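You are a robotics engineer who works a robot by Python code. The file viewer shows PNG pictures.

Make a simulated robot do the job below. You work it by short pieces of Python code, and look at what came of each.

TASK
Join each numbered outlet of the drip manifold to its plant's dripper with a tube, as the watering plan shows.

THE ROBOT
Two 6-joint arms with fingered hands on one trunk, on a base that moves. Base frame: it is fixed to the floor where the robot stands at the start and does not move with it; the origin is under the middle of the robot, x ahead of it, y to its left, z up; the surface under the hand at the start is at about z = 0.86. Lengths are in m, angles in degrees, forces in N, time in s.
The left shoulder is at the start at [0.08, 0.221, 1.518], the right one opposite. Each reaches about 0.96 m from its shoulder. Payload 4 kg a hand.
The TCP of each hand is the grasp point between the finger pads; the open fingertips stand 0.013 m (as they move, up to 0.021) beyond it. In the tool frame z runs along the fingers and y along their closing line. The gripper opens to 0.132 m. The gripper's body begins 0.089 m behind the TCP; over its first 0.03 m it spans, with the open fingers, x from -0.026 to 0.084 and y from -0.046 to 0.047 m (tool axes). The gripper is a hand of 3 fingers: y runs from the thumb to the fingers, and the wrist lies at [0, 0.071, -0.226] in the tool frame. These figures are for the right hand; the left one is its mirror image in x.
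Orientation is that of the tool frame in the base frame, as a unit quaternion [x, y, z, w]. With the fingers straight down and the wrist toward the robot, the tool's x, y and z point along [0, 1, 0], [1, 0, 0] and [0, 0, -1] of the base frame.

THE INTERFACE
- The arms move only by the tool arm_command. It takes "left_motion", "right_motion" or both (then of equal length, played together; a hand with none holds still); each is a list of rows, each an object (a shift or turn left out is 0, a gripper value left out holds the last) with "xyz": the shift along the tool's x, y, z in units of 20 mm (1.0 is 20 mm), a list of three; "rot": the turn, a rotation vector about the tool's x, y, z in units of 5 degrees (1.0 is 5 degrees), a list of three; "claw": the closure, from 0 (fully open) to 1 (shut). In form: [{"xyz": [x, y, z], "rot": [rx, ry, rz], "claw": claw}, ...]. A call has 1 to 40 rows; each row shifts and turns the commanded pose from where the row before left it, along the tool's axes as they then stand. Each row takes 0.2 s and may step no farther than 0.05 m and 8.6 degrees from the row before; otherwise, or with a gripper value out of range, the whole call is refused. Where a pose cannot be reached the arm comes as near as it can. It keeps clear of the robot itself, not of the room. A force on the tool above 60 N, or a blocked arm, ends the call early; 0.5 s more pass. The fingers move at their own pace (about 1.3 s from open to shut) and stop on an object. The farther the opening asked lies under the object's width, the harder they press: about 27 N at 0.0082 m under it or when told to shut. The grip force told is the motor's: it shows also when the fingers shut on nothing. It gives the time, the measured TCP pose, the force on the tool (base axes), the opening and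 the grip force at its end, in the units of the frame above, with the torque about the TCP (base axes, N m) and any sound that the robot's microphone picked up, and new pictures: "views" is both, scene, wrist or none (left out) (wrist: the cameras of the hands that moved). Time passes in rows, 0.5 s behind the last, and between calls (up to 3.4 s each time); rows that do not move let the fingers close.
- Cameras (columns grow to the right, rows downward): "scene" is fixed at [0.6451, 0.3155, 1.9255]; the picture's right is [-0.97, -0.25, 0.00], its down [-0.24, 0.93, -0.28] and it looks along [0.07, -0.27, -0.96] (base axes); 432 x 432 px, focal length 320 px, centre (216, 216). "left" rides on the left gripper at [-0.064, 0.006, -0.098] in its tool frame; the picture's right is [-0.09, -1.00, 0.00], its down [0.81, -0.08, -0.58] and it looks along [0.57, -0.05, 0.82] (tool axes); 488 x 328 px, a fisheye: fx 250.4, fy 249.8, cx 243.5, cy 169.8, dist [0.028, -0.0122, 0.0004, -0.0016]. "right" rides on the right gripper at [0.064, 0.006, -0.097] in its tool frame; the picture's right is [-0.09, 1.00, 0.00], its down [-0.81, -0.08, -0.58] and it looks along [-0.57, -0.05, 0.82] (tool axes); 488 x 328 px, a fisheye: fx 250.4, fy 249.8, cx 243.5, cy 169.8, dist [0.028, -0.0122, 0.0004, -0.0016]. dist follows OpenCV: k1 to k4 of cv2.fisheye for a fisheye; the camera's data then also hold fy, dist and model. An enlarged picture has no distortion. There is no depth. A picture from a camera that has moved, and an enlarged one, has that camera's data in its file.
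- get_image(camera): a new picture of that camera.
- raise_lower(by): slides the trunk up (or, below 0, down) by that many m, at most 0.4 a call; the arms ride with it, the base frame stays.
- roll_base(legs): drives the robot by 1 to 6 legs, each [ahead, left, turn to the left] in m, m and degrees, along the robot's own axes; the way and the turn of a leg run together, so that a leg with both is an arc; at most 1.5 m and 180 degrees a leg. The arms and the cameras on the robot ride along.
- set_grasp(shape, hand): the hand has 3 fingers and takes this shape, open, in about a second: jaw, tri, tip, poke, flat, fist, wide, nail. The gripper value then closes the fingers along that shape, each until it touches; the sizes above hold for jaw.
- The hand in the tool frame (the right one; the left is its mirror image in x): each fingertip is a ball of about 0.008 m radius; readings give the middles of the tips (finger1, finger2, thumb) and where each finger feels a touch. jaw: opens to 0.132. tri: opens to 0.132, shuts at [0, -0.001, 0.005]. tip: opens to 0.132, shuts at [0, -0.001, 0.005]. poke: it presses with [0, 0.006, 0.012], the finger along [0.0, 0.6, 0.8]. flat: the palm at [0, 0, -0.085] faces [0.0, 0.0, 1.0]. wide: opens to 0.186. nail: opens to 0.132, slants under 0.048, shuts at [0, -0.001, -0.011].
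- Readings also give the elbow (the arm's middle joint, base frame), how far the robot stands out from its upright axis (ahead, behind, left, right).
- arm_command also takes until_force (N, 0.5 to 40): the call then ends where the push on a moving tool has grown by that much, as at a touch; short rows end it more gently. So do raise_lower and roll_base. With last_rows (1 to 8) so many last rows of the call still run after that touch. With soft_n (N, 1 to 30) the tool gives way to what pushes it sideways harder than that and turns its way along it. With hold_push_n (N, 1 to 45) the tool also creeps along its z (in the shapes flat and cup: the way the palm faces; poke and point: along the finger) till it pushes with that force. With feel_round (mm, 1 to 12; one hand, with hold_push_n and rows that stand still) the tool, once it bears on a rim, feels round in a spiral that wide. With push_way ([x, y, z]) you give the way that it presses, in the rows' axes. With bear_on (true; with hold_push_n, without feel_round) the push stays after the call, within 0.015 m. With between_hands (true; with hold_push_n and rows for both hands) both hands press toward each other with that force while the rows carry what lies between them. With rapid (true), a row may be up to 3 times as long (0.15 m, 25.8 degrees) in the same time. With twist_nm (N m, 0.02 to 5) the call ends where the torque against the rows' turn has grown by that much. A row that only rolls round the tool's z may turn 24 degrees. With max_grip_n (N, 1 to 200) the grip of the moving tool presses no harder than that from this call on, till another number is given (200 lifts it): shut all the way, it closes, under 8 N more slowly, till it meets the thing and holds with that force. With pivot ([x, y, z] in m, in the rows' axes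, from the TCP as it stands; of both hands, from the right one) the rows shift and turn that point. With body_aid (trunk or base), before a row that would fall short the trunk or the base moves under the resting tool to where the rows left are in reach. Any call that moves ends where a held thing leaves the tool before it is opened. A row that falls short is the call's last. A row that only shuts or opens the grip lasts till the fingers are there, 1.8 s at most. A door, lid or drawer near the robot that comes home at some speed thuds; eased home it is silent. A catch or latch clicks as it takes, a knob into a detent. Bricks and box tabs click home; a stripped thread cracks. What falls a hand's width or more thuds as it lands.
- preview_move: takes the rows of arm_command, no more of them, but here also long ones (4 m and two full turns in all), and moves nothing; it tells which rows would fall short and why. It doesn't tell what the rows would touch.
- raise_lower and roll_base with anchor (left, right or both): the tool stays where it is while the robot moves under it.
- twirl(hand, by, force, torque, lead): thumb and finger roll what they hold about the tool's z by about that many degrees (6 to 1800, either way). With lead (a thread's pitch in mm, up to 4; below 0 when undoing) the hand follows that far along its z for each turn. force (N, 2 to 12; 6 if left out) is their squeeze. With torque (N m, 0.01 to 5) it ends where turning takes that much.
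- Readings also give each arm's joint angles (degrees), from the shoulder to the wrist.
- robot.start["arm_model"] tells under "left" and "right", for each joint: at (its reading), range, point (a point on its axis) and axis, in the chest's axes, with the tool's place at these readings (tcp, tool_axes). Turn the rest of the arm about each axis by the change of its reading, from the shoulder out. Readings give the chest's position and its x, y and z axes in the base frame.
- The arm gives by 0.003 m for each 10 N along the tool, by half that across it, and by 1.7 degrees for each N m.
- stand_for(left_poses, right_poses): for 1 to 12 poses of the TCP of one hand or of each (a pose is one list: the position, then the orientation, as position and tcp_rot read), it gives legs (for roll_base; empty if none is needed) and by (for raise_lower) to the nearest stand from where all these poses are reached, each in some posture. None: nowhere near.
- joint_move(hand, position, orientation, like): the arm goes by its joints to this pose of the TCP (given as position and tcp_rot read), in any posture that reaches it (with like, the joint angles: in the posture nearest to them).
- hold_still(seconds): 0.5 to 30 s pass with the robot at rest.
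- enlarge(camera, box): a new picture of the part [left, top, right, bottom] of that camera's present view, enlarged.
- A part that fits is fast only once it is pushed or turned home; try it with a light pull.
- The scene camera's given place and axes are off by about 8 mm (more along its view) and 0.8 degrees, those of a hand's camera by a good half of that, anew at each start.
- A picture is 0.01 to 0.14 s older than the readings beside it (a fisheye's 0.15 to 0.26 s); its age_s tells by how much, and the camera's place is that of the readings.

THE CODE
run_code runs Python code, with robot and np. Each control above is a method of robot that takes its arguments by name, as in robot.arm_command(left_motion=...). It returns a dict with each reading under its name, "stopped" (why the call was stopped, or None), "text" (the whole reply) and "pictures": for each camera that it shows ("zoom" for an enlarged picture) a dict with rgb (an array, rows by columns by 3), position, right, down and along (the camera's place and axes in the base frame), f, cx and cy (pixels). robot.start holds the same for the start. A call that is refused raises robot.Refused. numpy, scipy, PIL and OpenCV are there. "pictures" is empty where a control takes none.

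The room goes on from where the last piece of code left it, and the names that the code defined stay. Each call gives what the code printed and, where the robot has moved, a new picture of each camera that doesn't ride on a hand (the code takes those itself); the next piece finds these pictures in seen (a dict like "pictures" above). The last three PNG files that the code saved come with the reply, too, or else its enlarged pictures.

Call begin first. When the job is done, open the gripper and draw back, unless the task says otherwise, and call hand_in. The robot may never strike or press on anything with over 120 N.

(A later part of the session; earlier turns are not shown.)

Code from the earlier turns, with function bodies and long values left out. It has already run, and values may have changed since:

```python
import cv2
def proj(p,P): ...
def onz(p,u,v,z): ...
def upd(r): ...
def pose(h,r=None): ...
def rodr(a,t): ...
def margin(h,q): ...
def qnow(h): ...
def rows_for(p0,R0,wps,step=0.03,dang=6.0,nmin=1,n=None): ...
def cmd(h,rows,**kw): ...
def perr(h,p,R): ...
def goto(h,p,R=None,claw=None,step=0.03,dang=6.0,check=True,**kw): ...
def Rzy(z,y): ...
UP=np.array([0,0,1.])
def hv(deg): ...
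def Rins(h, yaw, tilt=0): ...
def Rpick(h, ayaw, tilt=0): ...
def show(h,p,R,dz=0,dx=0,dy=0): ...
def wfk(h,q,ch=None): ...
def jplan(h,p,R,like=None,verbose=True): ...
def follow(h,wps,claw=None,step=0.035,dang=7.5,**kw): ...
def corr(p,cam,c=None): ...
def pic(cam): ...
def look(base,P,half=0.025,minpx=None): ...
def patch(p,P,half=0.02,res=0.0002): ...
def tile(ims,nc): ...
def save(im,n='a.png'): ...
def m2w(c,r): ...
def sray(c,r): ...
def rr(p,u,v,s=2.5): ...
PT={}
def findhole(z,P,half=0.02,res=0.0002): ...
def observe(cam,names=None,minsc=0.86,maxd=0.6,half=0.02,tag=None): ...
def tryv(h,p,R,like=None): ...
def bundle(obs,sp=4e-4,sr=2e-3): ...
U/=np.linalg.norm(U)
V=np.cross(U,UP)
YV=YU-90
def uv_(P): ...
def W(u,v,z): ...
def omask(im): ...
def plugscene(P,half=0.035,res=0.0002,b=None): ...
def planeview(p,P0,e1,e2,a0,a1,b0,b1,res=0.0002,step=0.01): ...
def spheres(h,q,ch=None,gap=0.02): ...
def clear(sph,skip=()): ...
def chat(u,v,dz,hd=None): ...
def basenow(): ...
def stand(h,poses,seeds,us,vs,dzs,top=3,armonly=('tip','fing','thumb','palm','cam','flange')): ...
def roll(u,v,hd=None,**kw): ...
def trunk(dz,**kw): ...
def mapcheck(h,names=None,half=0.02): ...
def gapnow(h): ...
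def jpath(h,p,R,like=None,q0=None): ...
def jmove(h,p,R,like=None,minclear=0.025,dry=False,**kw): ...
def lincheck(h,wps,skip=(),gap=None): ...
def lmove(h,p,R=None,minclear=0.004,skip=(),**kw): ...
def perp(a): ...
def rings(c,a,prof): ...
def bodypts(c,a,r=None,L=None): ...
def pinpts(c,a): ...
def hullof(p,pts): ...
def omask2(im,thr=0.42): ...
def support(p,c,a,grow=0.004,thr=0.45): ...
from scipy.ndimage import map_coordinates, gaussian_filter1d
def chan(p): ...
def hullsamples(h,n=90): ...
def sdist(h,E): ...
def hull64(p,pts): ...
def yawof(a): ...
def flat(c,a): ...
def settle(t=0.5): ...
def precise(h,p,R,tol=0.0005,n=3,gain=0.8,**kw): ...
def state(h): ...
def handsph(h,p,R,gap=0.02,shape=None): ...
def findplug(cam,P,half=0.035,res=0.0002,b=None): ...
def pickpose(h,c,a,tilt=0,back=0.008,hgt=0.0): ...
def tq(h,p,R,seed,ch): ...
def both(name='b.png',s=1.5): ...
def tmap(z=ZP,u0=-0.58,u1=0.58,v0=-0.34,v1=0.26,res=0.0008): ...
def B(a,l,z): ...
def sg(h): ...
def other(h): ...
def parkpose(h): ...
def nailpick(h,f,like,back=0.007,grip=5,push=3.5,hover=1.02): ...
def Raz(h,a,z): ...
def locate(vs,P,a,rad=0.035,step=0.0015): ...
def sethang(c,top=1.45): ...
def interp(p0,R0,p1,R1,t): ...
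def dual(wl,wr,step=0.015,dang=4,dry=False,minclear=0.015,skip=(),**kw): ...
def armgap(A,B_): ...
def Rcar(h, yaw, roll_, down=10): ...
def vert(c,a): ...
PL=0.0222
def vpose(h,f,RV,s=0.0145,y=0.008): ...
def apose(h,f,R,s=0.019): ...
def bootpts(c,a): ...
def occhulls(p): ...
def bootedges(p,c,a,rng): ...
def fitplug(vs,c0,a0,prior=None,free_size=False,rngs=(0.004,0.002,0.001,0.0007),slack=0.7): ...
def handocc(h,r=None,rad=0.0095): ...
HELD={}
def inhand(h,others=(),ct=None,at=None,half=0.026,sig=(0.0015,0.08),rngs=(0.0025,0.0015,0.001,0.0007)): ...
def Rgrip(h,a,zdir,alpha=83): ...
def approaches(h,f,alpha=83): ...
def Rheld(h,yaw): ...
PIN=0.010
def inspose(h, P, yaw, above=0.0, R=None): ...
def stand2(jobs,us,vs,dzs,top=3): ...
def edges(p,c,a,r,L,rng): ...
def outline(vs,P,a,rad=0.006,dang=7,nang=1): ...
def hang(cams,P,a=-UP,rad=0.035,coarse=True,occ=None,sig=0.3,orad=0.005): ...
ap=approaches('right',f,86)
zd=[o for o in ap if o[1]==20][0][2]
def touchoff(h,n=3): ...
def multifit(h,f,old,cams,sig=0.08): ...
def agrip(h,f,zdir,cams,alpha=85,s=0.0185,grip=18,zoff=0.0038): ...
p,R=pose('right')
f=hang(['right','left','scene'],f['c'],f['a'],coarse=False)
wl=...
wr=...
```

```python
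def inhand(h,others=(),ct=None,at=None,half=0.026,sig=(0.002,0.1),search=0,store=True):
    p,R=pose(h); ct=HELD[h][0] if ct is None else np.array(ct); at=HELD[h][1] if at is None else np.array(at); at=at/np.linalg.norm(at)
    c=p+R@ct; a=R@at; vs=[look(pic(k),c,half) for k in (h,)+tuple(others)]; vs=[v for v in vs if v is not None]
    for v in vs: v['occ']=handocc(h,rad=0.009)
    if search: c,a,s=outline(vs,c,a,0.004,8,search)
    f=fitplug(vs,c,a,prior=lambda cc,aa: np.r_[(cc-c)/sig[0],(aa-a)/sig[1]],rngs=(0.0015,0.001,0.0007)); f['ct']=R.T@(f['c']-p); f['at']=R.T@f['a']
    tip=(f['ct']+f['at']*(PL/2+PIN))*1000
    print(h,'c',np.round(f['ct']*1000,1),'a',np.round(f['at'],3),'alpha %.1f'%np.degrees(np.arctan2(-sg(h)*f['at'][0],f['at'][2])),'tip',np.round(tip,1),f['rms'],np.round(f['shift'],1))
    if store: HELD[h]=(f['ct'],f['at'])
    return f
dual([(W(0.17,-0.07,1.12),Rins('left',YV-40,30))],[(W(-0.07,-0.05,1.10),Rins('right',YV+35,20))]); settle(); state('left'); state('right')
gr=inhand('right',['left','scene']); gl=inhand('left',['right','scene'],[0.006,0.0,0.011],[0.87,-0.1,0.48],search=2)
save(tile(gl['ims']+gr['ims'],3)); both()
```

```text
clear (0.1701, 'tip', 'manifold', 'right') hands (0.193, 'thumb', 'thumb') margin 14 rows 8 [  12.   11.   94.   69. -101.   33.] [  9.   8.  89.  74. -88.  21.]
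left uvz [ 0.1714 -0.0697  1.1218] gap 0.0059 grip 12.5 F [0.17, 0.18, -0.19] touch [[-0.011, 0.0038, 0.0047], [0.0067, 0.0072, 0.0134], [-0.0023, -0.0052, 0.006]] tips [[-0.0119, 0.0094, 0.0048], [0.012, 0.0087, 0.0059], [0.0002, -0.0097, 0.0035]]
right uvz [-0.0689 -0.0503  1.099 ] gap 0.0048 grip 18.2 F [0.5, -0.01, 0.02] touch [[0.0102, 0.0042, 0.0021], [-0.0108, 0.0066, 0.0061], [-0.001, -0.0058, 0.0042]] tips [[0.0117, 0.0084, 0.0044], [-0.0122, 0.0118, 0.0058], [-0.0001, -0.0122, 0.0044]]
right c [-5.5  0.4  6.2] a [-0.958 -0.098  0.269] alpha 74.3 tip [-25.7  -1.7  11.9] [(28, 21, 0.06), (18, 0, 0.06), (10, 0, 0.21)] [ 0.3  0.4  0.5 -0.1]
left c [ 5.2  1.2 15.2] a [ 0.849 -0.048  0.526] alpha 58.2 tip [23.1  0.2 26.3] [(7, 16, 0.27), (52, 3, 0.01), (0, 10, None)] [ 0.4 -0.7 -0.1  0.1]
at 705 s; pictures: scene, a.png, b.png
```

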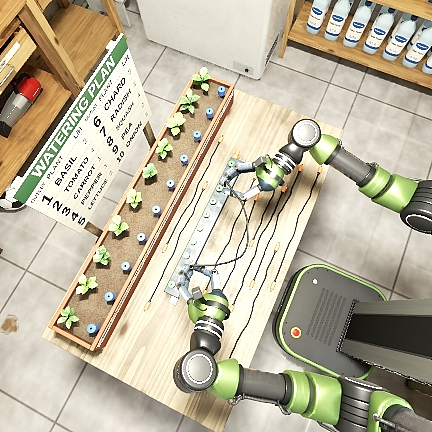

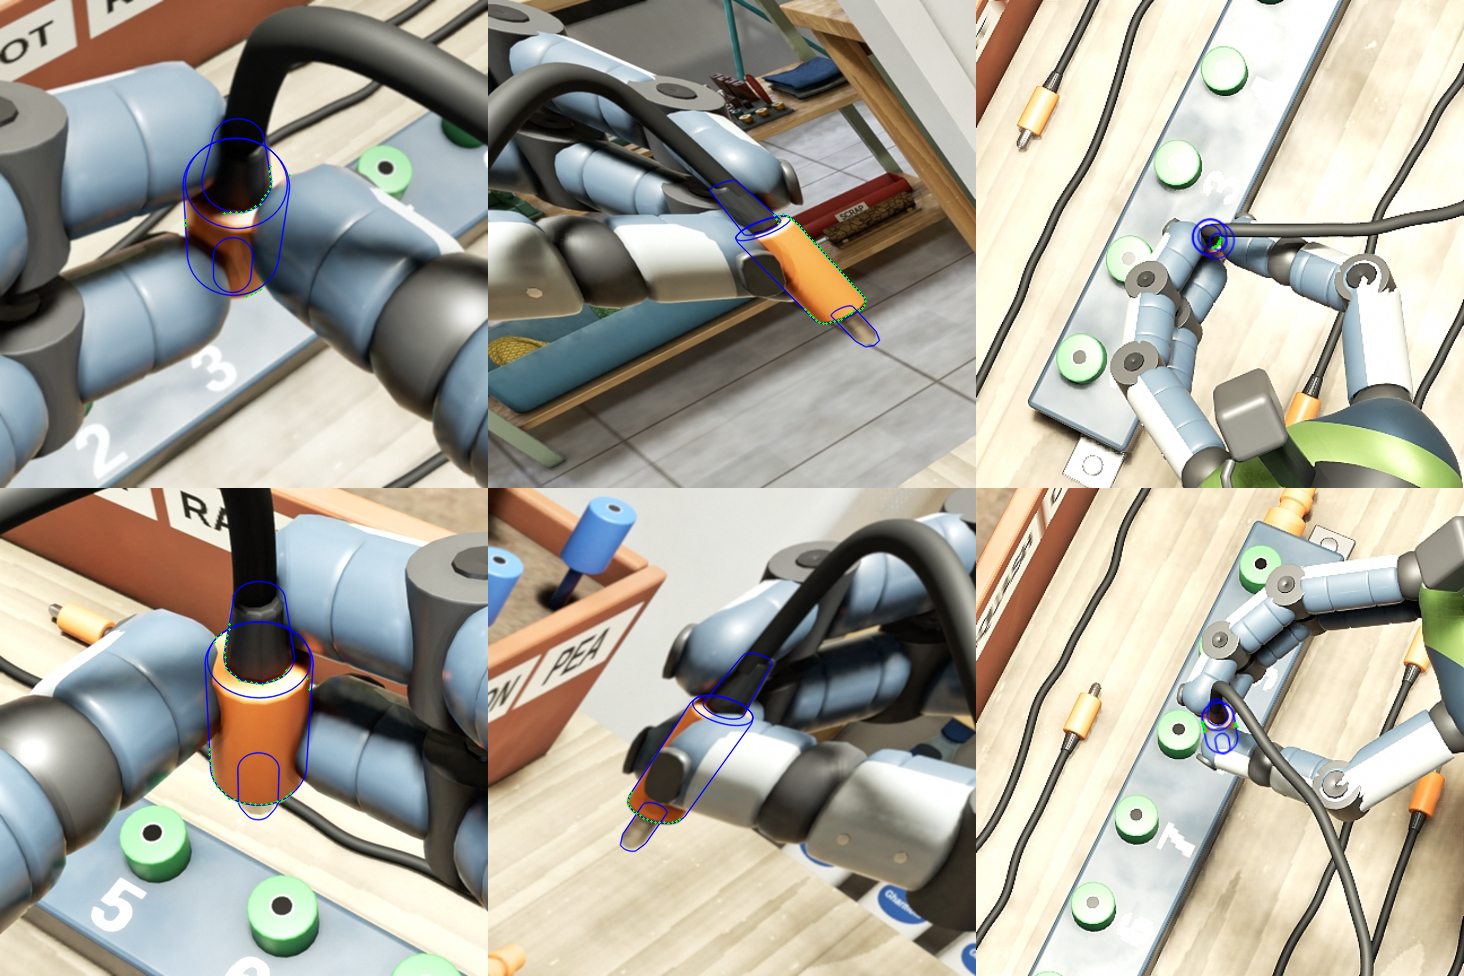

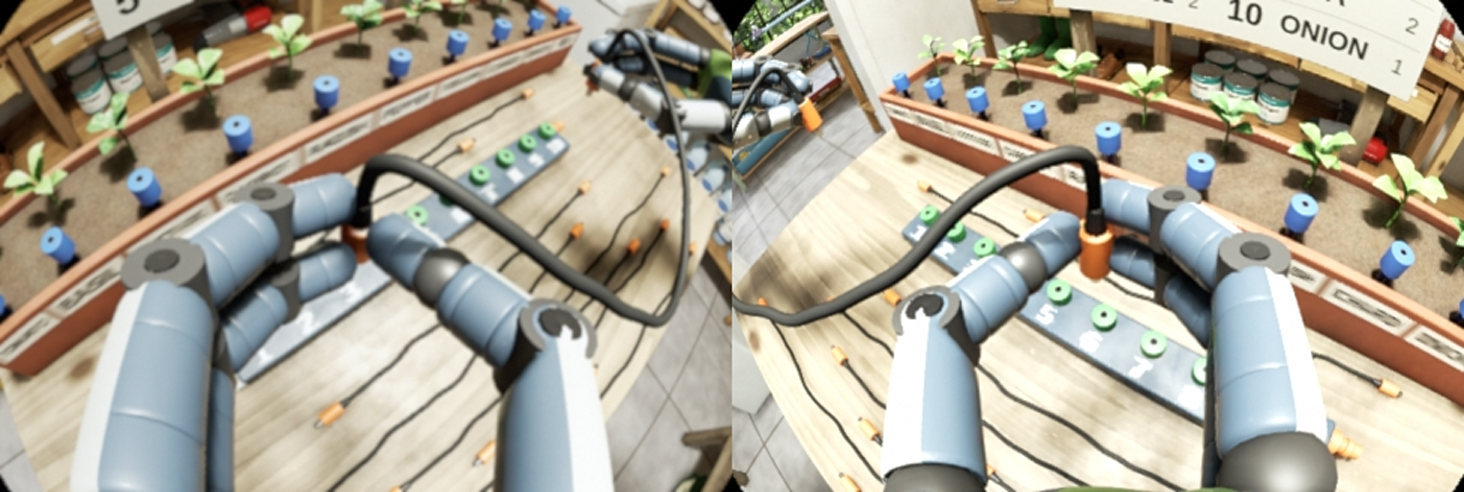

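```python
roll(0.04,-0.635); trunk(-0.05)
dual([inspose('left',PT['d5'],-40,0.05)],[(W(-0.16,0.0,1.10),Rins('right',YV+45,20))],step=0.01,dang=3)
precise('left',*inspose('left',PT['d5'],-40,0.015),step=0.008); state('left')
gl=inhand('left',['right','scene']); print(mapcheck('left',['d4','d5','d6','d7'],0.012),mapcheck('right',['d4','d5','d6','d7'],0.012))
save(tile(gl['ims'],3)); both()
```

```text
base [  0.038  -0.637   0.021 -10.1  ]
clear (0.0223, 'fing', 'plants', 'left') hands (0.183, 'thumb', 'tip') margin 4 rows 19 [ -3.  34.  65.  63. -87.  31.] [  21.   18.   87.   79. -111.   24.]
STOP stopped in row 11 (left hand): the held thing left the tool; the commanded pose is now the measured one
left uvz [0.0528 0.1215 1.0393] gap 0.0 grip 17.8 F [-0.05, -0.37, -0.12] touch None tips [[-0.0115, 0.0015, 0.0037], [0.0123, 0.0012, 0.0038], [0.0005, -0.0028, 0.003]]
left c [ 4.5  1.5 15.3] a [ 0.856 -0.061  0.513] alpha 59.1 tip [22.6  0.2 26.1] [(0, 0, None), (3, 0, 0.04), (0, 0, None)] [ 0.  -0.1 -0.   0. ]
{'d6': array([-0.3, -1.2]), 'd7': array([-0.3, -1.9])} {'d6': array([ 1.8, -0.4]), 'd7': array([ 1.8, -0.7])}
at 718 s; pictures: scene, a.png, b.png
```

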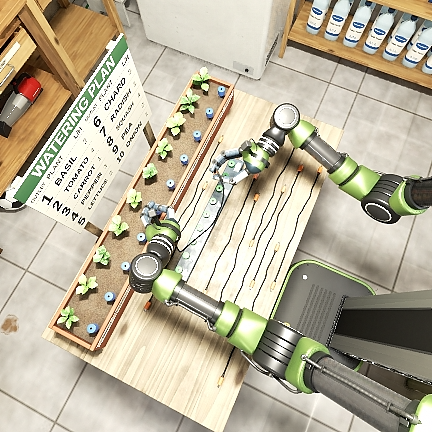

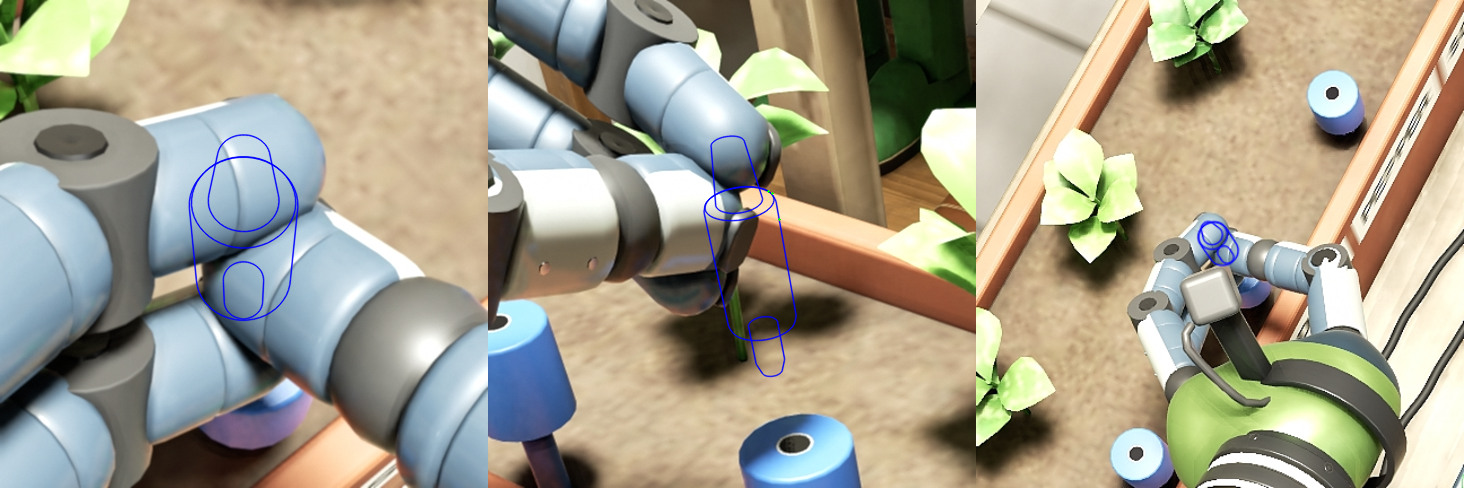

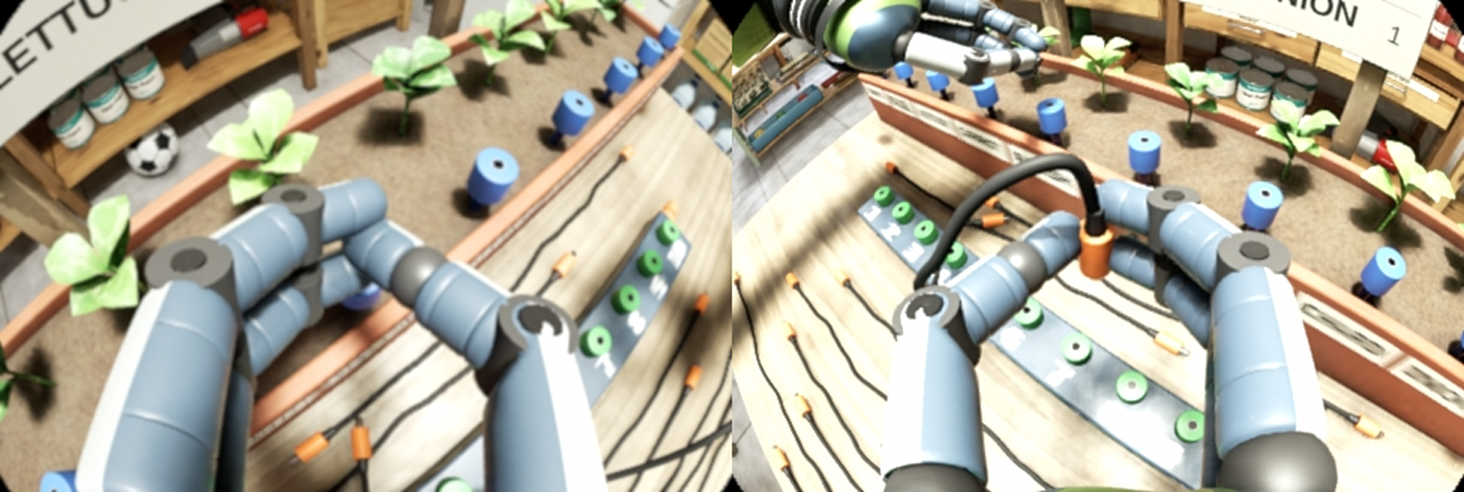

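```python
class Lost(Exception): pass
def cmd(h,rows,**kw):
    r=upd(robot.arm_command(**{h+'_motion':rows},**kw))
    if r['stopped']:
        print('STOP',h,r['stopped'][:110])
        if 'left the tool' in r['stopped'] and not kw.get('max_grip_n')==200: raise Lost(r['stopped'])
    for l in r['text'].split('\n'):
        if l.startswith('heard'): print(l)
    return r
cmd('left',[{'claw':0.85}],max_grip_n=200)
lmove('left',W(0.25,-0.08,1.15),Rins('left',YV-25,20))
ims=[]
for sh in ('flat','wide','fist','poke'):
    upd(robot.set_grasp(shape=sh,hand='left'))
    for c in (0.0,0.6,0.92):
        r=cmd('left',[{'claw':c},{}]); r=settle(1.0); print(sh,c,r['left_finger_gap'],r['left_fingertips']); ims.append(pic('left')['rgb'])
upd(robot.set_grasp(shape='jaw',hand='left'))
save(tile(ims,3))
```

```text
flat 0.0 0.0 [[-0.0127, 0.0229, 0.0155], [0.0118, 0.0238, 0.016], [0.0, 0.0219, 0.0026]]
flat 0.6 0.0 [[-0.0127, 0.0229, 0.0155], [0.0118, 0.0238, 0.016], [0.0, 0.0219, 0.0026]]
flat 0.92 0.0 [[-0.0127, 0.0229, 0.0155], [0.0118, 0.0238, 0.016], [0.0, 0.0219, 0.0026]]
wide 0.0 0.1852 [[-0.0132, 0.1003, -0.0105], [0.0122, 0.1, -0.0099], [-0.0005, -0.103, -0.015]]
wide 0.6 0.074 [[-0.0122, 0.0459, 0.0049], [0.0122, 0.0455, 0.0051], [-0.0001, -0.0466, 0.0033]]
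wide 0.92 0.0155 [[-0.0118, 0.0144, 0.0051], [0.0117, 0.0158, 0.006], [0.0001, -0.0164, 0.0037]]
fist 0.0 0.0 [[-0.012, -0.0351, -0.0775], [0.0118, -0.0349, -0.0776], [-0.0006, 0.0026, 0.005]]
fist 0.6 0.0 [[-0.012, -0.0351, -0.0775], [0.012, -0.0351, -0.0775], [-0.0006, 0.0026, 0.005]]
fist 0.92 0.0 [[-0.012, -0.0351, -0.0775], [0.012, -0.0351, -0.0775], [-0.0006, 0.0026, 0.005]]
poke 0.0 0.0 [[-0.0118, -0.0177, -0.0417], [0.0125, -0.0166, -0.0423], [-0.0004, 0.0389, -0.0179]]
poke 0.6 0.0 [[-0.0118, -0.0177, -0.0417], [0.0123, -0.0166, -0.0438], [-0.0004, 0.0389, -0.0179]]
poke 0.92 0.0 [[-0.0118, -0.0177, -0.0417], [0.0123, -0.0166, -0.0438], [-0.0004, 0.0389, -0.0179]]
at 780 s; pictures: scene, a.png
```

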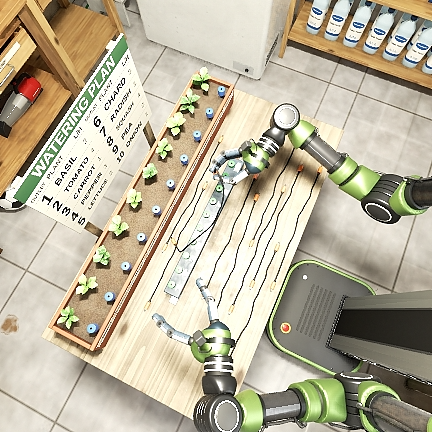

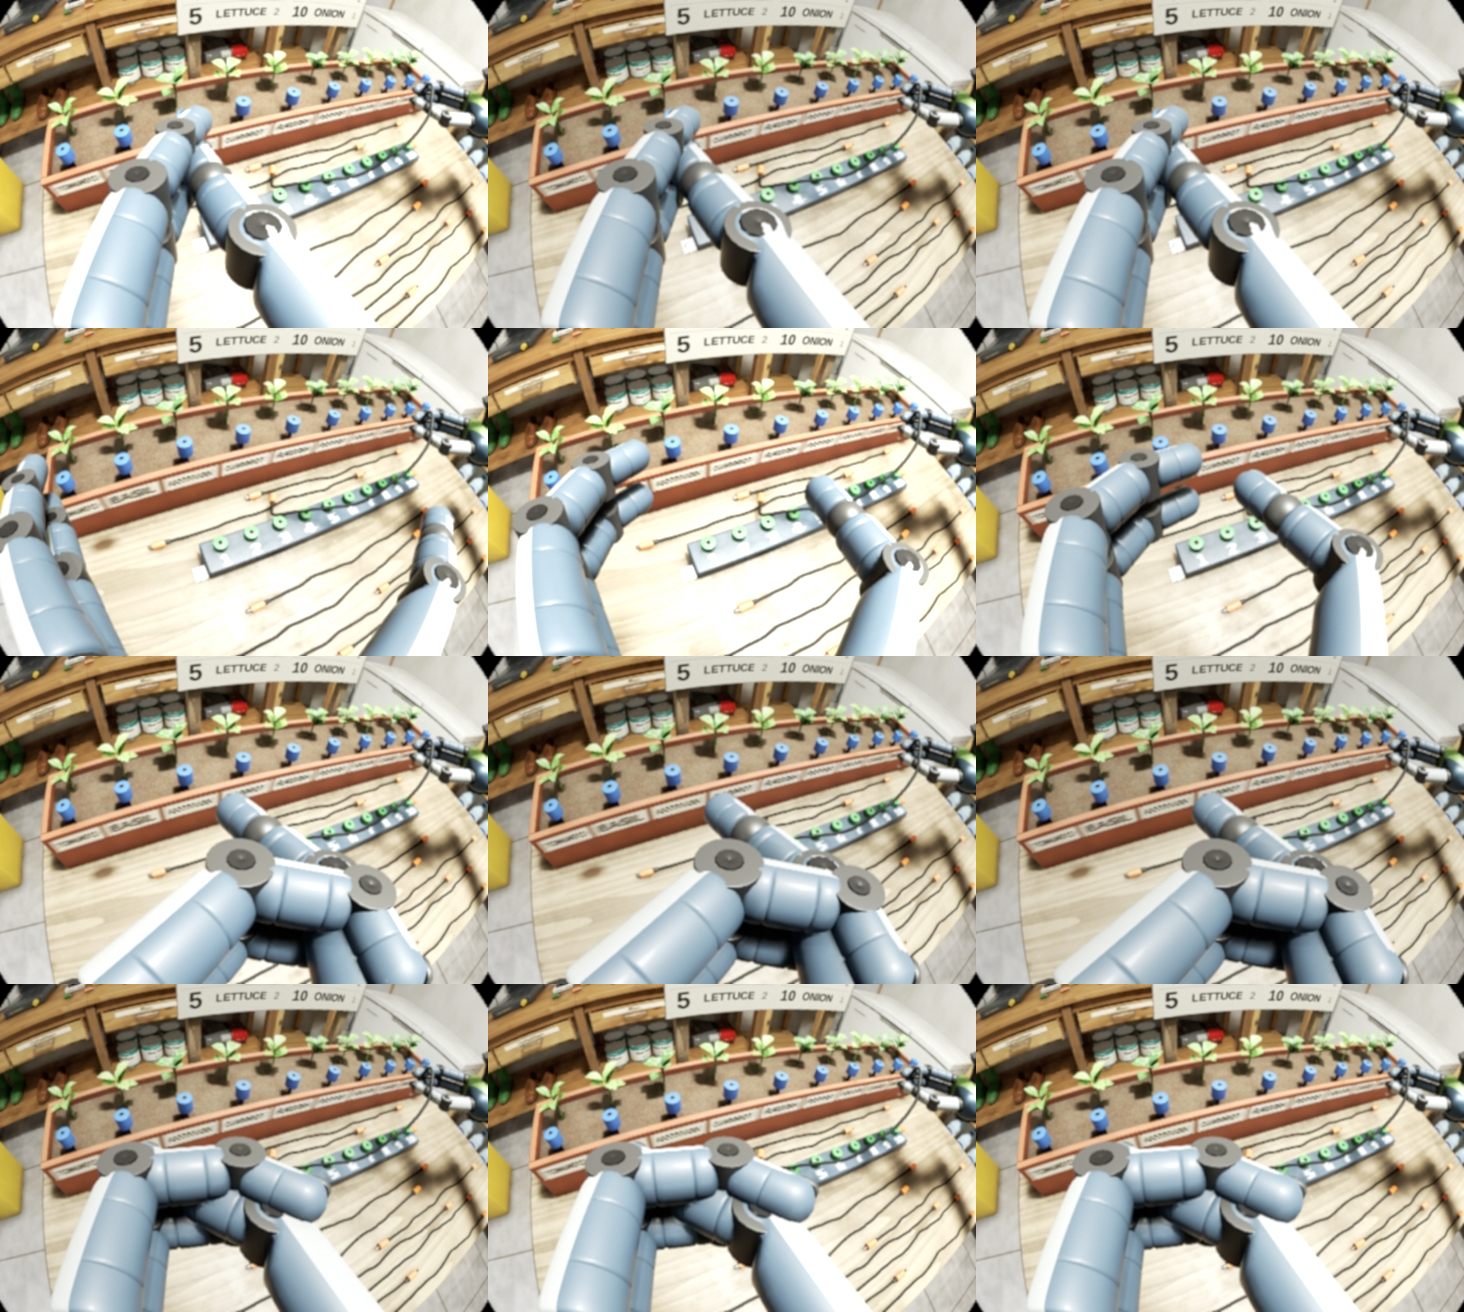

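```python
cmd('left',[{'claw':0.0}])
trunk(-0.1)
dual([(W(0.13,-0.13,0.985),Rins('left',YV-52,8))],[inspose('right',PT['o7'],20,0.04)],step=0.012,minclear=0.01)
precise('right',*inspose('right',PT['o7'],20,0.010),step=0.008); state('right')
gr=inhand('right',['left','scene']); print(mapcheck('right',['o6','o7','o8','o9'],0.012),mapcheck('left',['o5','o6','o7','o8'],0.012))
save(tile(gr['ims'],3)); both()
```

```text
clear (0.0442, 'tip', 'manifold', 'right') hands (0.15, 'tip', 'palm') margin 8 rows 15 [  14.   -3.   95.   84. -107.    6.] [  5.  -0.  96.  71. -69.  19.]
right uvz [-0.0746 -0.0062  0.942 ] gap 0.0051 grip 17.6 F [-0.13, 0.15, 0.28] touch [[0.0095, 0.004, -0.0005], [-0.011, 0.0056, 0.0064], [-0.0007, -0.006, 0.0035]] tips [[0.0117, 0.0072, 0.005], [-0.0122, 0.0118, 0.0058], [-0.0007, -0.0108, 0.0033]]
right c [-5.   1.3  5.2] a [-0.922 -0.109  0.372] alpha 68.0 tip [-24.4  -1.   13.1] [(25, 22, 0.06), (15, 4, 0.01), (8, 0, 0.04)] [0.8 0.6 0.3 0. ]
{'o9': array([ 0.8, -0.5])} {'o5': array([-0.2, -1.3]), 'o6': array([-0.2, -1.3])}
at 791 s; pictures: scene, a.png, b.png
```

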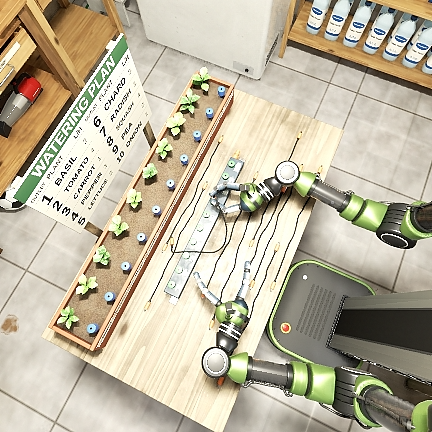

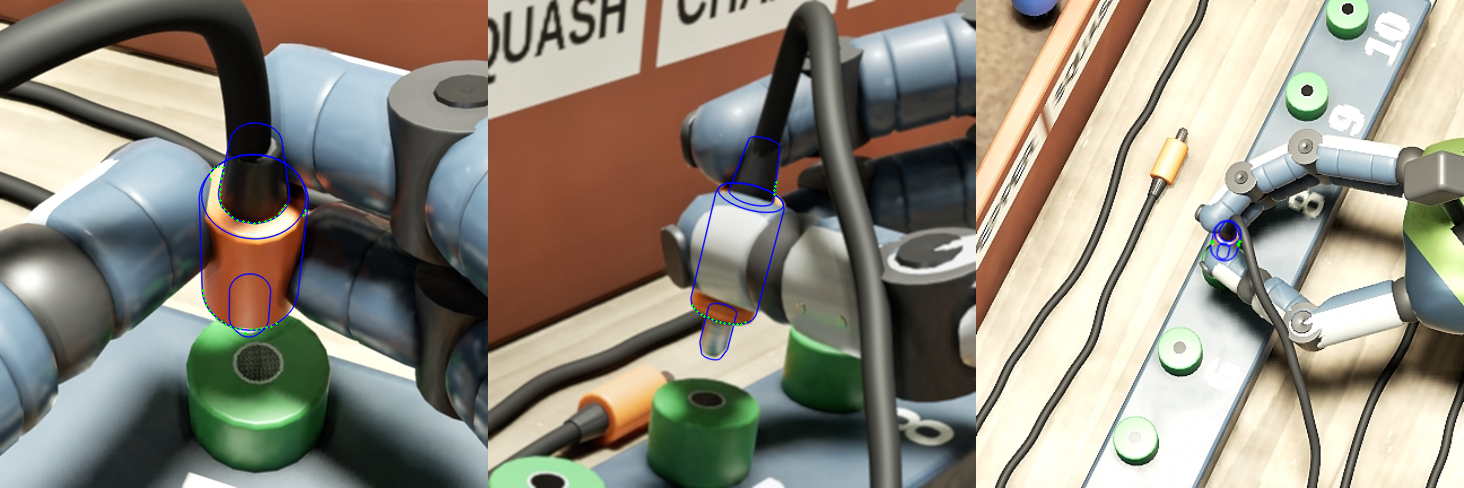

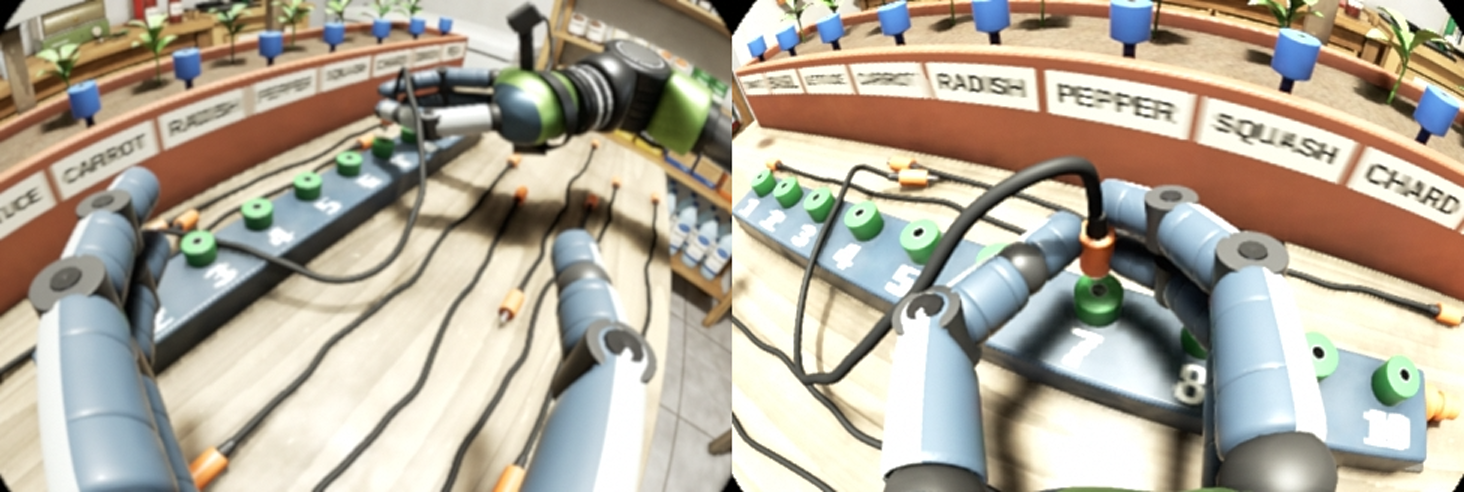

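```python
P=PT['o7']+np.array([0.0008,-0.0005,0])
print(precise('right',*inspose('right',P,20,0.003),step=0.004,tol=0.0005,n=4))
gr=inhand('right',['left']); ims=gr['ims']
def tipnow(h): p,R=pose(h); ct,at=HELD[h]; return p+R@(ct+at*(PL/2+PIN))
print((tipnow('right')-P)*1000)
for i in range(9):
    p,R=pose('right'); d=P-tipnow('right'); d[2]=0
    goto('right',p-UP*0.0012+(d*0.7 if i<2 else 0),None,check=False); r=settle(0.7)
    print(np.round((tipnow('right')-P)*1000,1),r['right_mean force'],r['right_finger_force'],r.get('right_touch'),[l for l in r['text'].split('\n') if 'heard' in l])
    if r['right_mean force'][2]>3: break
ims+=[look(pic('right'),P,0.03)['rgb'],look(pic('left'),P,0.03)['rgb']]
save(tile(ims,2))
```

```text
[-0.4258  0.8634 -0.4583]
right c [-5.3  0.1  5.1] a [-0.915 -0.117  0.385] alpha 67.2 tip [-24.6  -2.3  13.2] [(24, 17, 0.1), (16, 5, 0.07)] [0.5 0.3]
[-0.67    2.1282  2.1533]
[1.9 0.4 2.6] [-0.17, -0.04, 0.08] 18.2 [[0.0096, 0.0041, 0.0], [-0.0119, 0.0052, 0.0063], [-0.0008, -0.0063, 0.0036]] []
[ 0.1 -0.2 -0.2] [0.12, -0.18, 0.0] 18.0 [[0.0092, 0.0039, 0.0012], [-0.0104, 0.0056, 0.0058], [-0.0008, -0.0061, 0.003]] []
[-0.6  0.4 -2.7] [-0.39, -0.79, 1.19] 17.7 [[0.0091, 0.0034, 0.0008], [-0.0111, 0.0067, 0.0064], [-0.0012, -0.0049, 0.0034]] []
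[-0.8  0.  -3. ] [-0.03, -0.27, 1.7] 17.9 [[0.0086, 0.0045, 0.0011], [-0.0108, 0.0064, 0.0057], [-0.0004, -0.0052, 0.003]] []
[-0.6  1.  -3. ] [-1.16, -0.37, 3.12] 18.0 [[0.0078, 0.003, 0.0003], [-0.0111, 0.0058, 0.0064], [-0.001, -0.005, 0.0034]] []
at 803 s; pictures: scene, a.png
```

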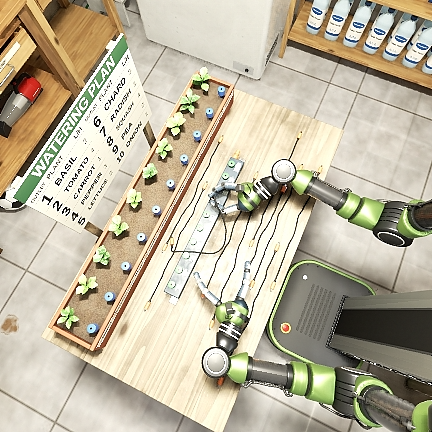

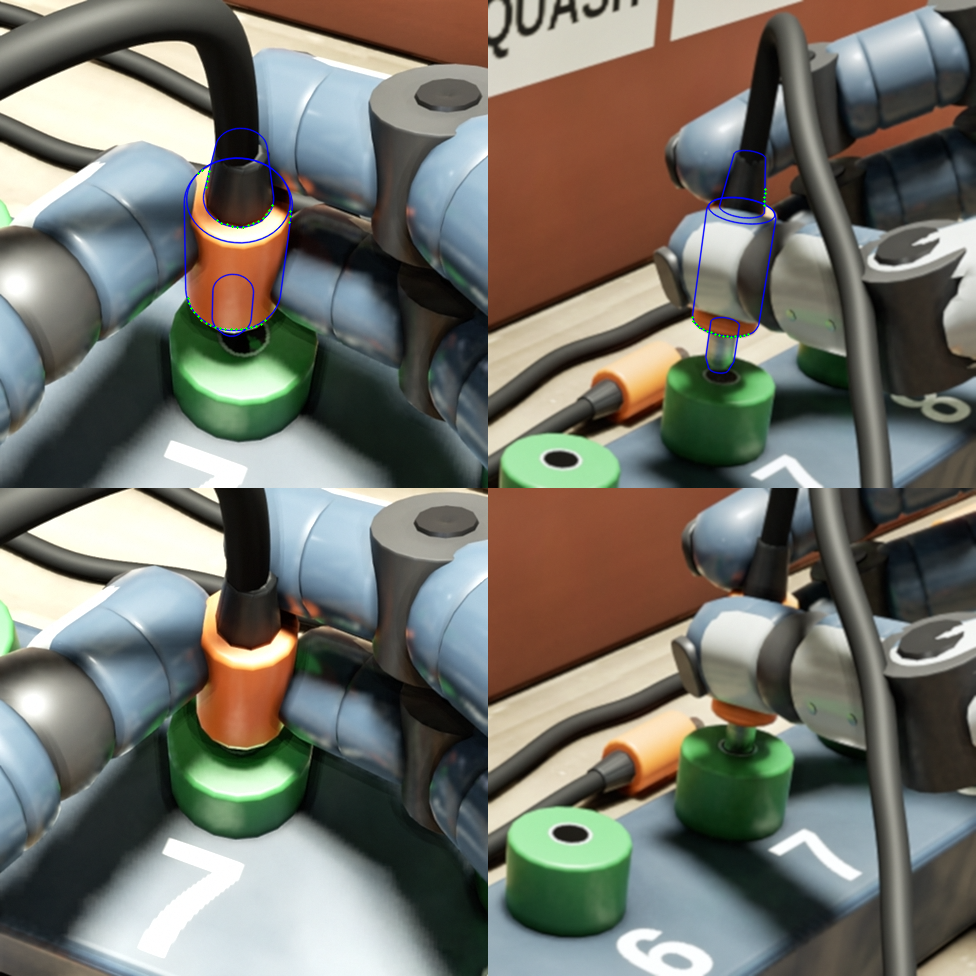

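```python
ims=[]
for i in range(12):
    p,R=pose('right'); r0=goto('right',p-UP*0.0015,None,check=False); r=settle(0.7)
    print(np.round((tipnow('right')-P)*1000,1),r['right_mean force'],r['right_finger_force'],r.get('right_touch'),[l for l in r['text'].split('\n') if 'heard' in l])
    ims.append(cv2.resize(look(pic('left'),P+UP*0.008,0.022)['rgb'],(300,300)))
    if r['right_mean force'][2]>12 or (tipnow('right')-P)[2]<-0.013: break
save(tile(ims,4)); save(look(pic('right'),P,0.03)['rgb'],'b.png')
```

```text
[-1.4  1.  -3.6] [-0.08, 0.4, 4.38] 17.9 [[0.0092, 0.0044, 0.0001], [-0.0123, 0.0052, 0.0062], [-0.0008, -0.0056, 0.003]] []
[-0.8 -0.4 -4.1] [-0.45, 0.39, 6.62] 18.3 [[0.0086, 0.0054, -0.0002], [-0.0117, 0.0064, 0.0062], [-0.0011, -0.0044, 0.003]] []
[-0.6  0.7 -4.5] [-1.1, 0.81, 7.28] 18.2 [[0.0095, 0.0055, 0.001], [-0.0115, 0.0055, 0.0059], [-0.0007, -0.0052, 0.0028]] []
[-0.9 -0.8 -6.5] [-1.48, 0.21, 9.45] 17.5 [[0.0083, 0.0051, 0.0004], [-0.0109, 0.0058, 0.0063], [-0.0006, -0.0055, 0.0033]] []
[-0.9 -1.  -8.3] [-1.76, 0.31, 11.37] 17.8 [[0.0091, 0.0052, 0.0001], [-0.011, 0.0065, 0.0063], [-0.0012, -0.0049, 0.0034]] []
heard: snap
[-0.7  0.4 -9.1] [-0.77, 0.71, 8.35] 18.2 [[0.0094, 0.0047, -0.0006], [-0.0114, 0.0065, 0.0061], [-0.0009, -0.0054, 0.0028]] []
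[  0.2  -0.1 -10.7] [-1.73, -0.06, 9.56] 17.9 [[0.0086, 0.0049, 0.0], [-0.0118, 0.0059, 0.0062], [-0.001, -0.0041, 0.0024]] []
[  0.1   0.  -11. ] [-0.89, 1.01, 13.12] 17.9 [[0.0088, 0.0046, 0.0004], [-0.0109, 0.0065, 0.0062], [-0.001, -0.0047, 0.003]] []
at 813 s; pictures: scene, a.png, b.png
```

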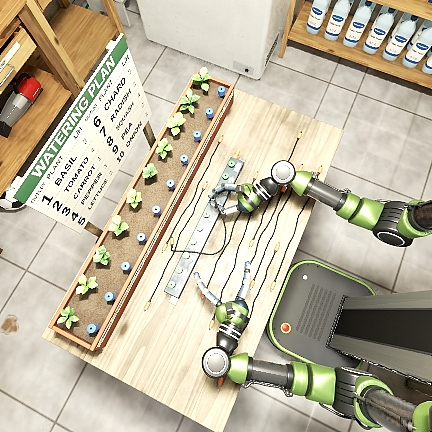

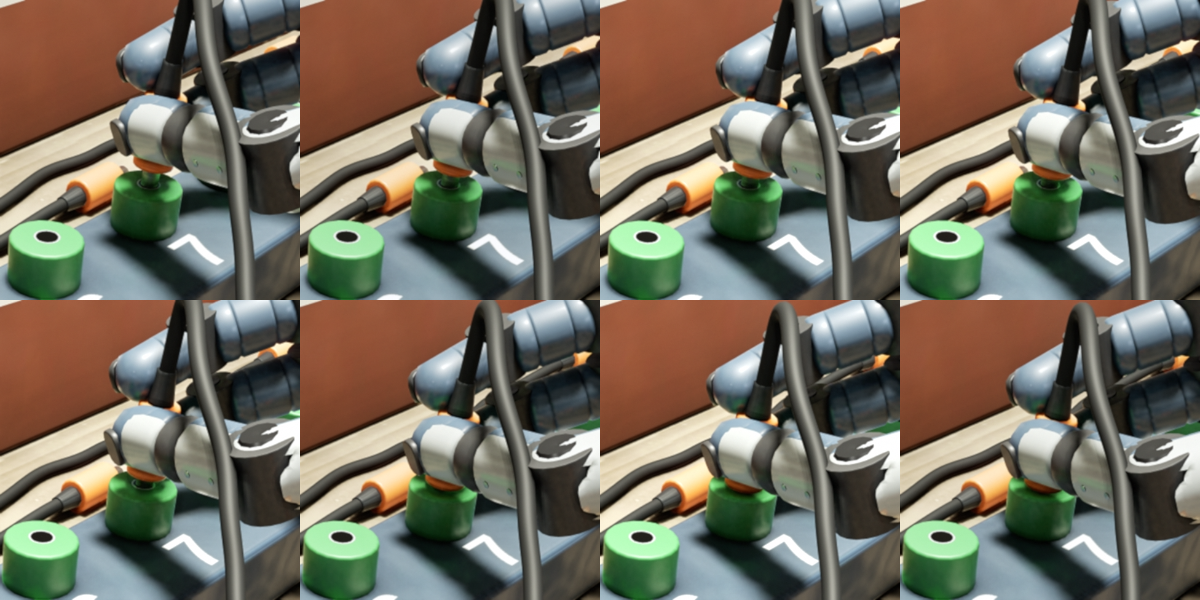

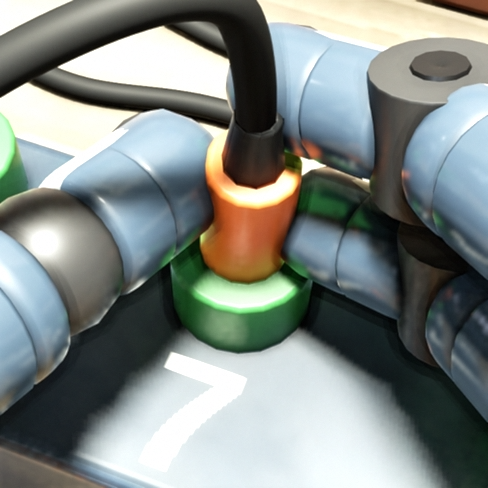

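```python
for i in range(6):
    p,R=pose('right'); goto('right',p+UP*0.0018,None,check=False); r=settle(0.7)
    print(np.round((tipnow('right')-P)*1000,1),r['right_mean force'])
    if r['right_mean force'][2]<-2.5: break
goto('right',pose('right')[0]-UP*0.001,None,check=False)
cmd('right',[{'claw':0.8},{}],max_grip_n=200); settle(); state('right')
p,R=pose('right'); lmove('right',p-R[:,2]*0.07,step=0.01,minclear=-1); state('right')
lmove('right',W(-0.22,-0.12,1.05),Rins('right',YV+35,20)); settle()
save(tile([look(pic('left'),P+UP*0.01,0.03)['rgb'],look(pic('right'),P+UP*0.01,0.03)['rgb']],2)); both()
save(cv2.resize(look(pic('scene'),W(0.02,-0.02,0.9),0.17)['rgb'],None,fx=2,fy=2),'c.png')
```

```text
[ -0.    0.3 -10.8] [-0.61, 0.14, 9.04]
[ -0.1   0.2 -10.6] [-0.01, 0.48, 4.92]
[ -0.2   0.3 -10.4] [-0.08, 0.73, 2.75]
[-0.9  1.3 -9.7] [-0.26, 0.55, -2.53]
right uvz [-0.0746 -0.0032  0.9228] gap 0.0253 grip 0.1 F [-0.68, 0.04, 0.18] touch None tips [[0.0122, 0.0207, 0.0052], [-0.0119, 0.0211, 0.0055], [0.0, -0.0222, 0.0041]]
right uvz [-0.0974 -0.0655  0.9492] gap 0.0252 grip 0.0 F [-0.9, 0.7, -0.7] touch None tips [[0.0122, 0.0207, 0.0052], [-0.0119, 0.0211, 0.0055], [0.0, -0.0222, 0.0041]]
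Traceback (most recent call last):
  File "code91", line 9, in <module>
    lmove('right',W(-0.22,-0.12,1.05),Rins('right',YV+35,20)); settle()
    ~~~~~^^^^^^^^^^^^^^^^^^^^^^^^^^^^^^^^^^^^^^^^^^^^^^^^^^^^
  File "code21", line 37, in lmove
    R=pose(h)[1] if R is None else R; c=lincheck(h,[(np.asarray(p,float),R)],skip)
                                        ~~~~~~~~^^^^^^^^^^^^^^^^^^^^^^^^^^^^^^^^^^
  File "code21", line 31, in lincheck
    if e>2e-3 or np.abs(q2-q).max()>30: raise Exception('linear path fails at %s q %s'%(uv_(p),np.round(q2)))
                                        ^^^^^^^^^^^^^^^^^^^^^^^^^^^^^^^^^^^^^^^^^^^^^^^^^^^^^^^^^^^^^^^^^^^^^
Exception: linear path fails at [-0.22 -0.12  1.05] q [  35.    1.  109.   82. -115.   29.]
at 822 s; pictures: scene
```

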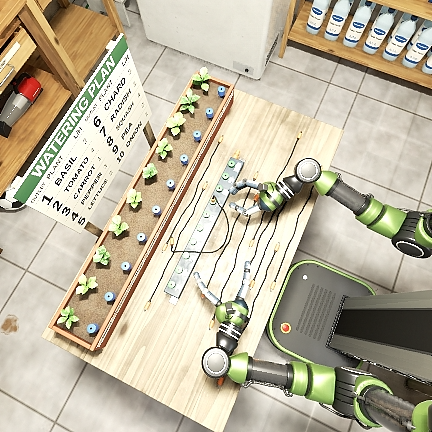

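```python
lmove('right',W(-0.17,-0.10,1.03),Rins('right',YV+25,15)); settle()
save(tile([look(pic('left'),P+UP*0.01,0.03)['rgb'],look(pic('right'),P+UP*0.01,0.03)['rgb']],2)); both()
save(cv2.resize(look(pic('scene'),W(0.02,-0.02,0.9),0.17)['rgb'],None,fx=2,fy=2),'c.png')
```

```text
at 824 s; pictures: scene, a.png, b.png, c.png
```

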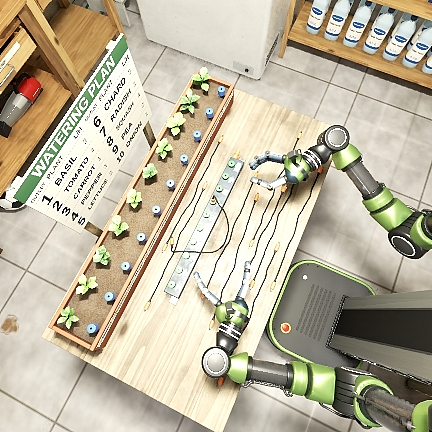

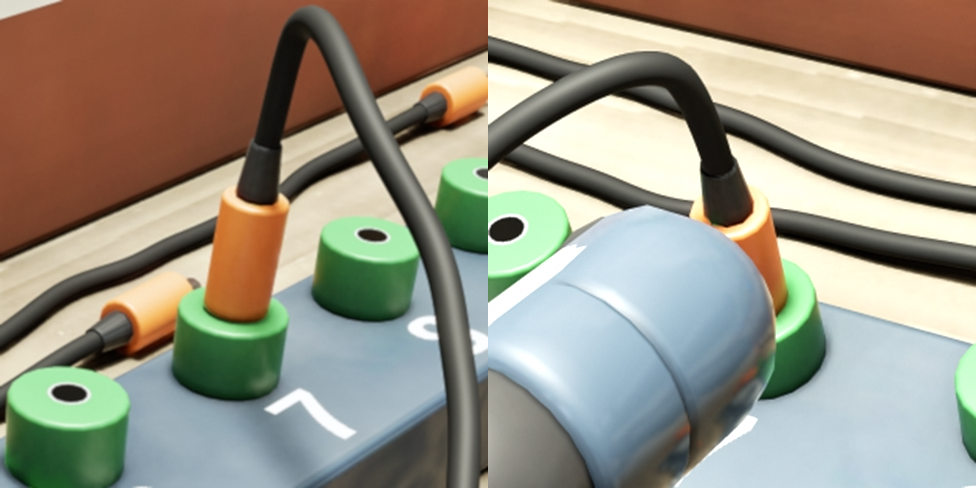

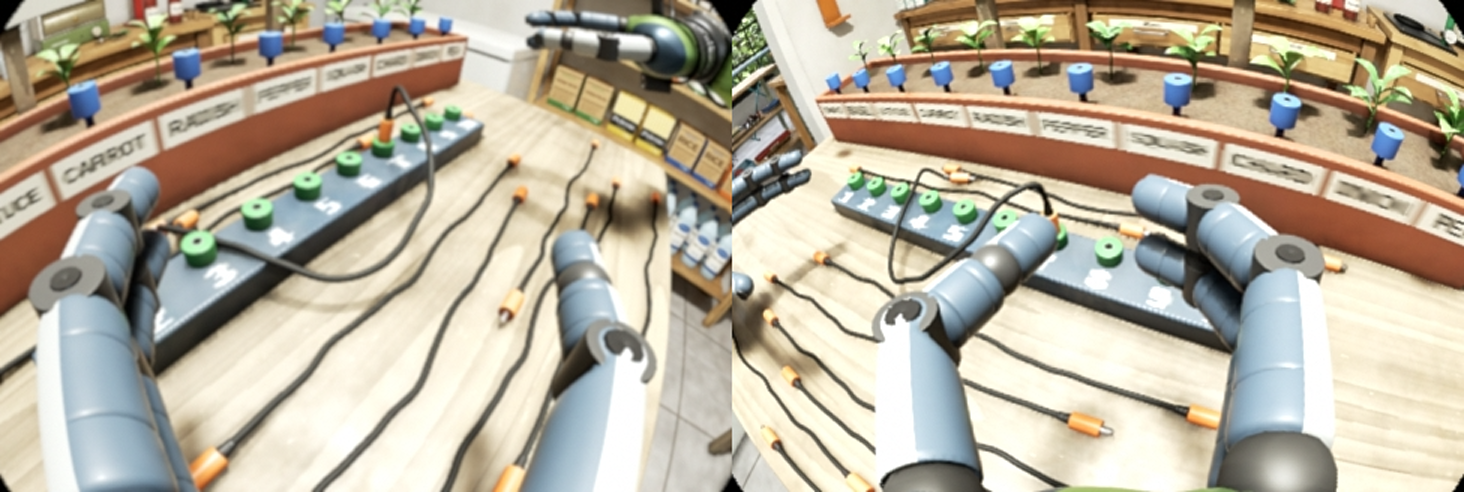

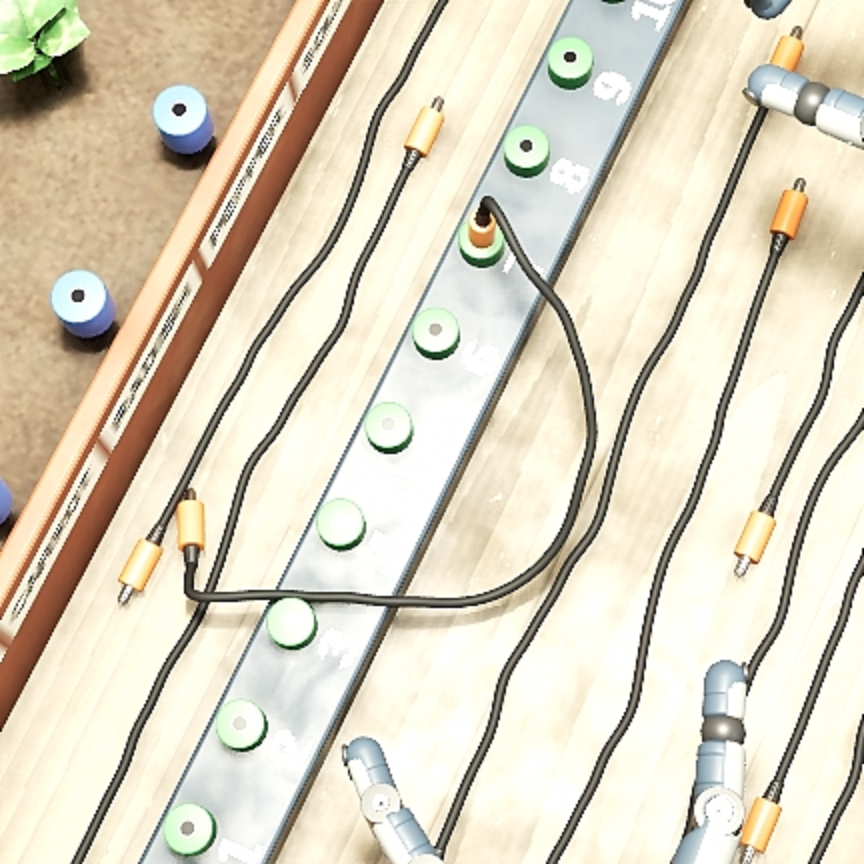

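```python
def tubemap(p,w=0.0046,P=None):
    k=((P-p['position'])@p['along'])/p['f']; g=p['rgb'].astype(np.float32).max(-1); s=w/k
    return cv2.GaussianBlur(np.clip((140-g)/70,0,1),(0,0),max(1,s*0.3))
def tubefit(cams,P,d,half=0.03,rad=0.012,ang=25,vs=None):
    # straight piece of tube through about P along about d
    d=np.array(d,float); d/=np.linalg.norm(d); e1,e2=perp(d)
    if vs is None: vs=[look(pic(c),P,half+rad) for c in cams]; vs=[v for v in vs if v is not None]
    ms=[tubemap(v,P=P) for v in vs]; ts=np.linspace(-0.014,0.014,9)
    def score(X):
        X=np.atleast_2d(X); dd=d+X[:,2:3]*e1+X[:,3:4]*e2; dd/=np.linalg.norm(dd,axis=1)[:,None]
        Q=(P+X[:,0:1]*e1+X[:,1:2]*e2)[:,None]+dd[:,None]*ts[None,:,None]; s=0
        for v,m in zip(vs,ms):
            uv=proj(v,Q); s=s+map_coordinates(m,[uv[...,1],uv[...,0]],order=1).mean(1)
        return s/len(vs)-3*np.hypot(X[:,0],X[:,1])
    g=np.arange(-rad,rad+1e-9,0.001); h_=np.tan(np.radians(np.linspace(-ang,ang,9)))
    X=np.stack(np.meshgrid(g,g,h_,h_),-1).reshape(-1,4); x=X[score(X).argmax()]
    g=np.linspace(-0.0012,0.0012,9); h_=np.linspace(-0.08,0.08,7); X=x+np.stack(np.meshgrid(g,g,h_,h_),-1).reshape(-1,4); sc_=score(X); x=X[sc_.argmax()]
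    c=P+x[0]*e1+x[1]*e2; dd=d+x[2]*e1+x[3]*e2; dd/=np.linalg.norm(dd); ims=[]
    for v in vs:
        im=v['rgb'].astype(np.uint8).copy(); uv=proj(v,np.array([c-dd*0.014,c,c+dd*0.014])); cv2.polylines(im,[np.round(uv).astype(np.int32)],False,(255,0,0),1); cv2.circle(im,tuple(np.round(uv[1]).astype(int).tolist()),3,(0,255,0),-1); ims.append(cv2.resize(im,(488,488)))
    print('tube',uv_(c),np.round([dd@U,dd@V,dd[2]],2),round(float(sc_.max()),2)); return dict(c=c,a=dd,ims=ims,vs=vs)
zs=look(pic('scene'),W(0.02,-0.02,0.9),0.17)
X0=onz(zs,440/2,601/2,0.893); print(uv_(X0))
tb=tubefit(['scene','left','right'],X0,0.45*U+0.9*V); save(tile(tb['ims'],3))
```

```text
[ 0.087  -0.0558  0.893 ]
tube [ 0.0856 -0.0551  0.8853] [0.51 0.86 0.09] 0.59
at 824 s; pictures: a.png
```

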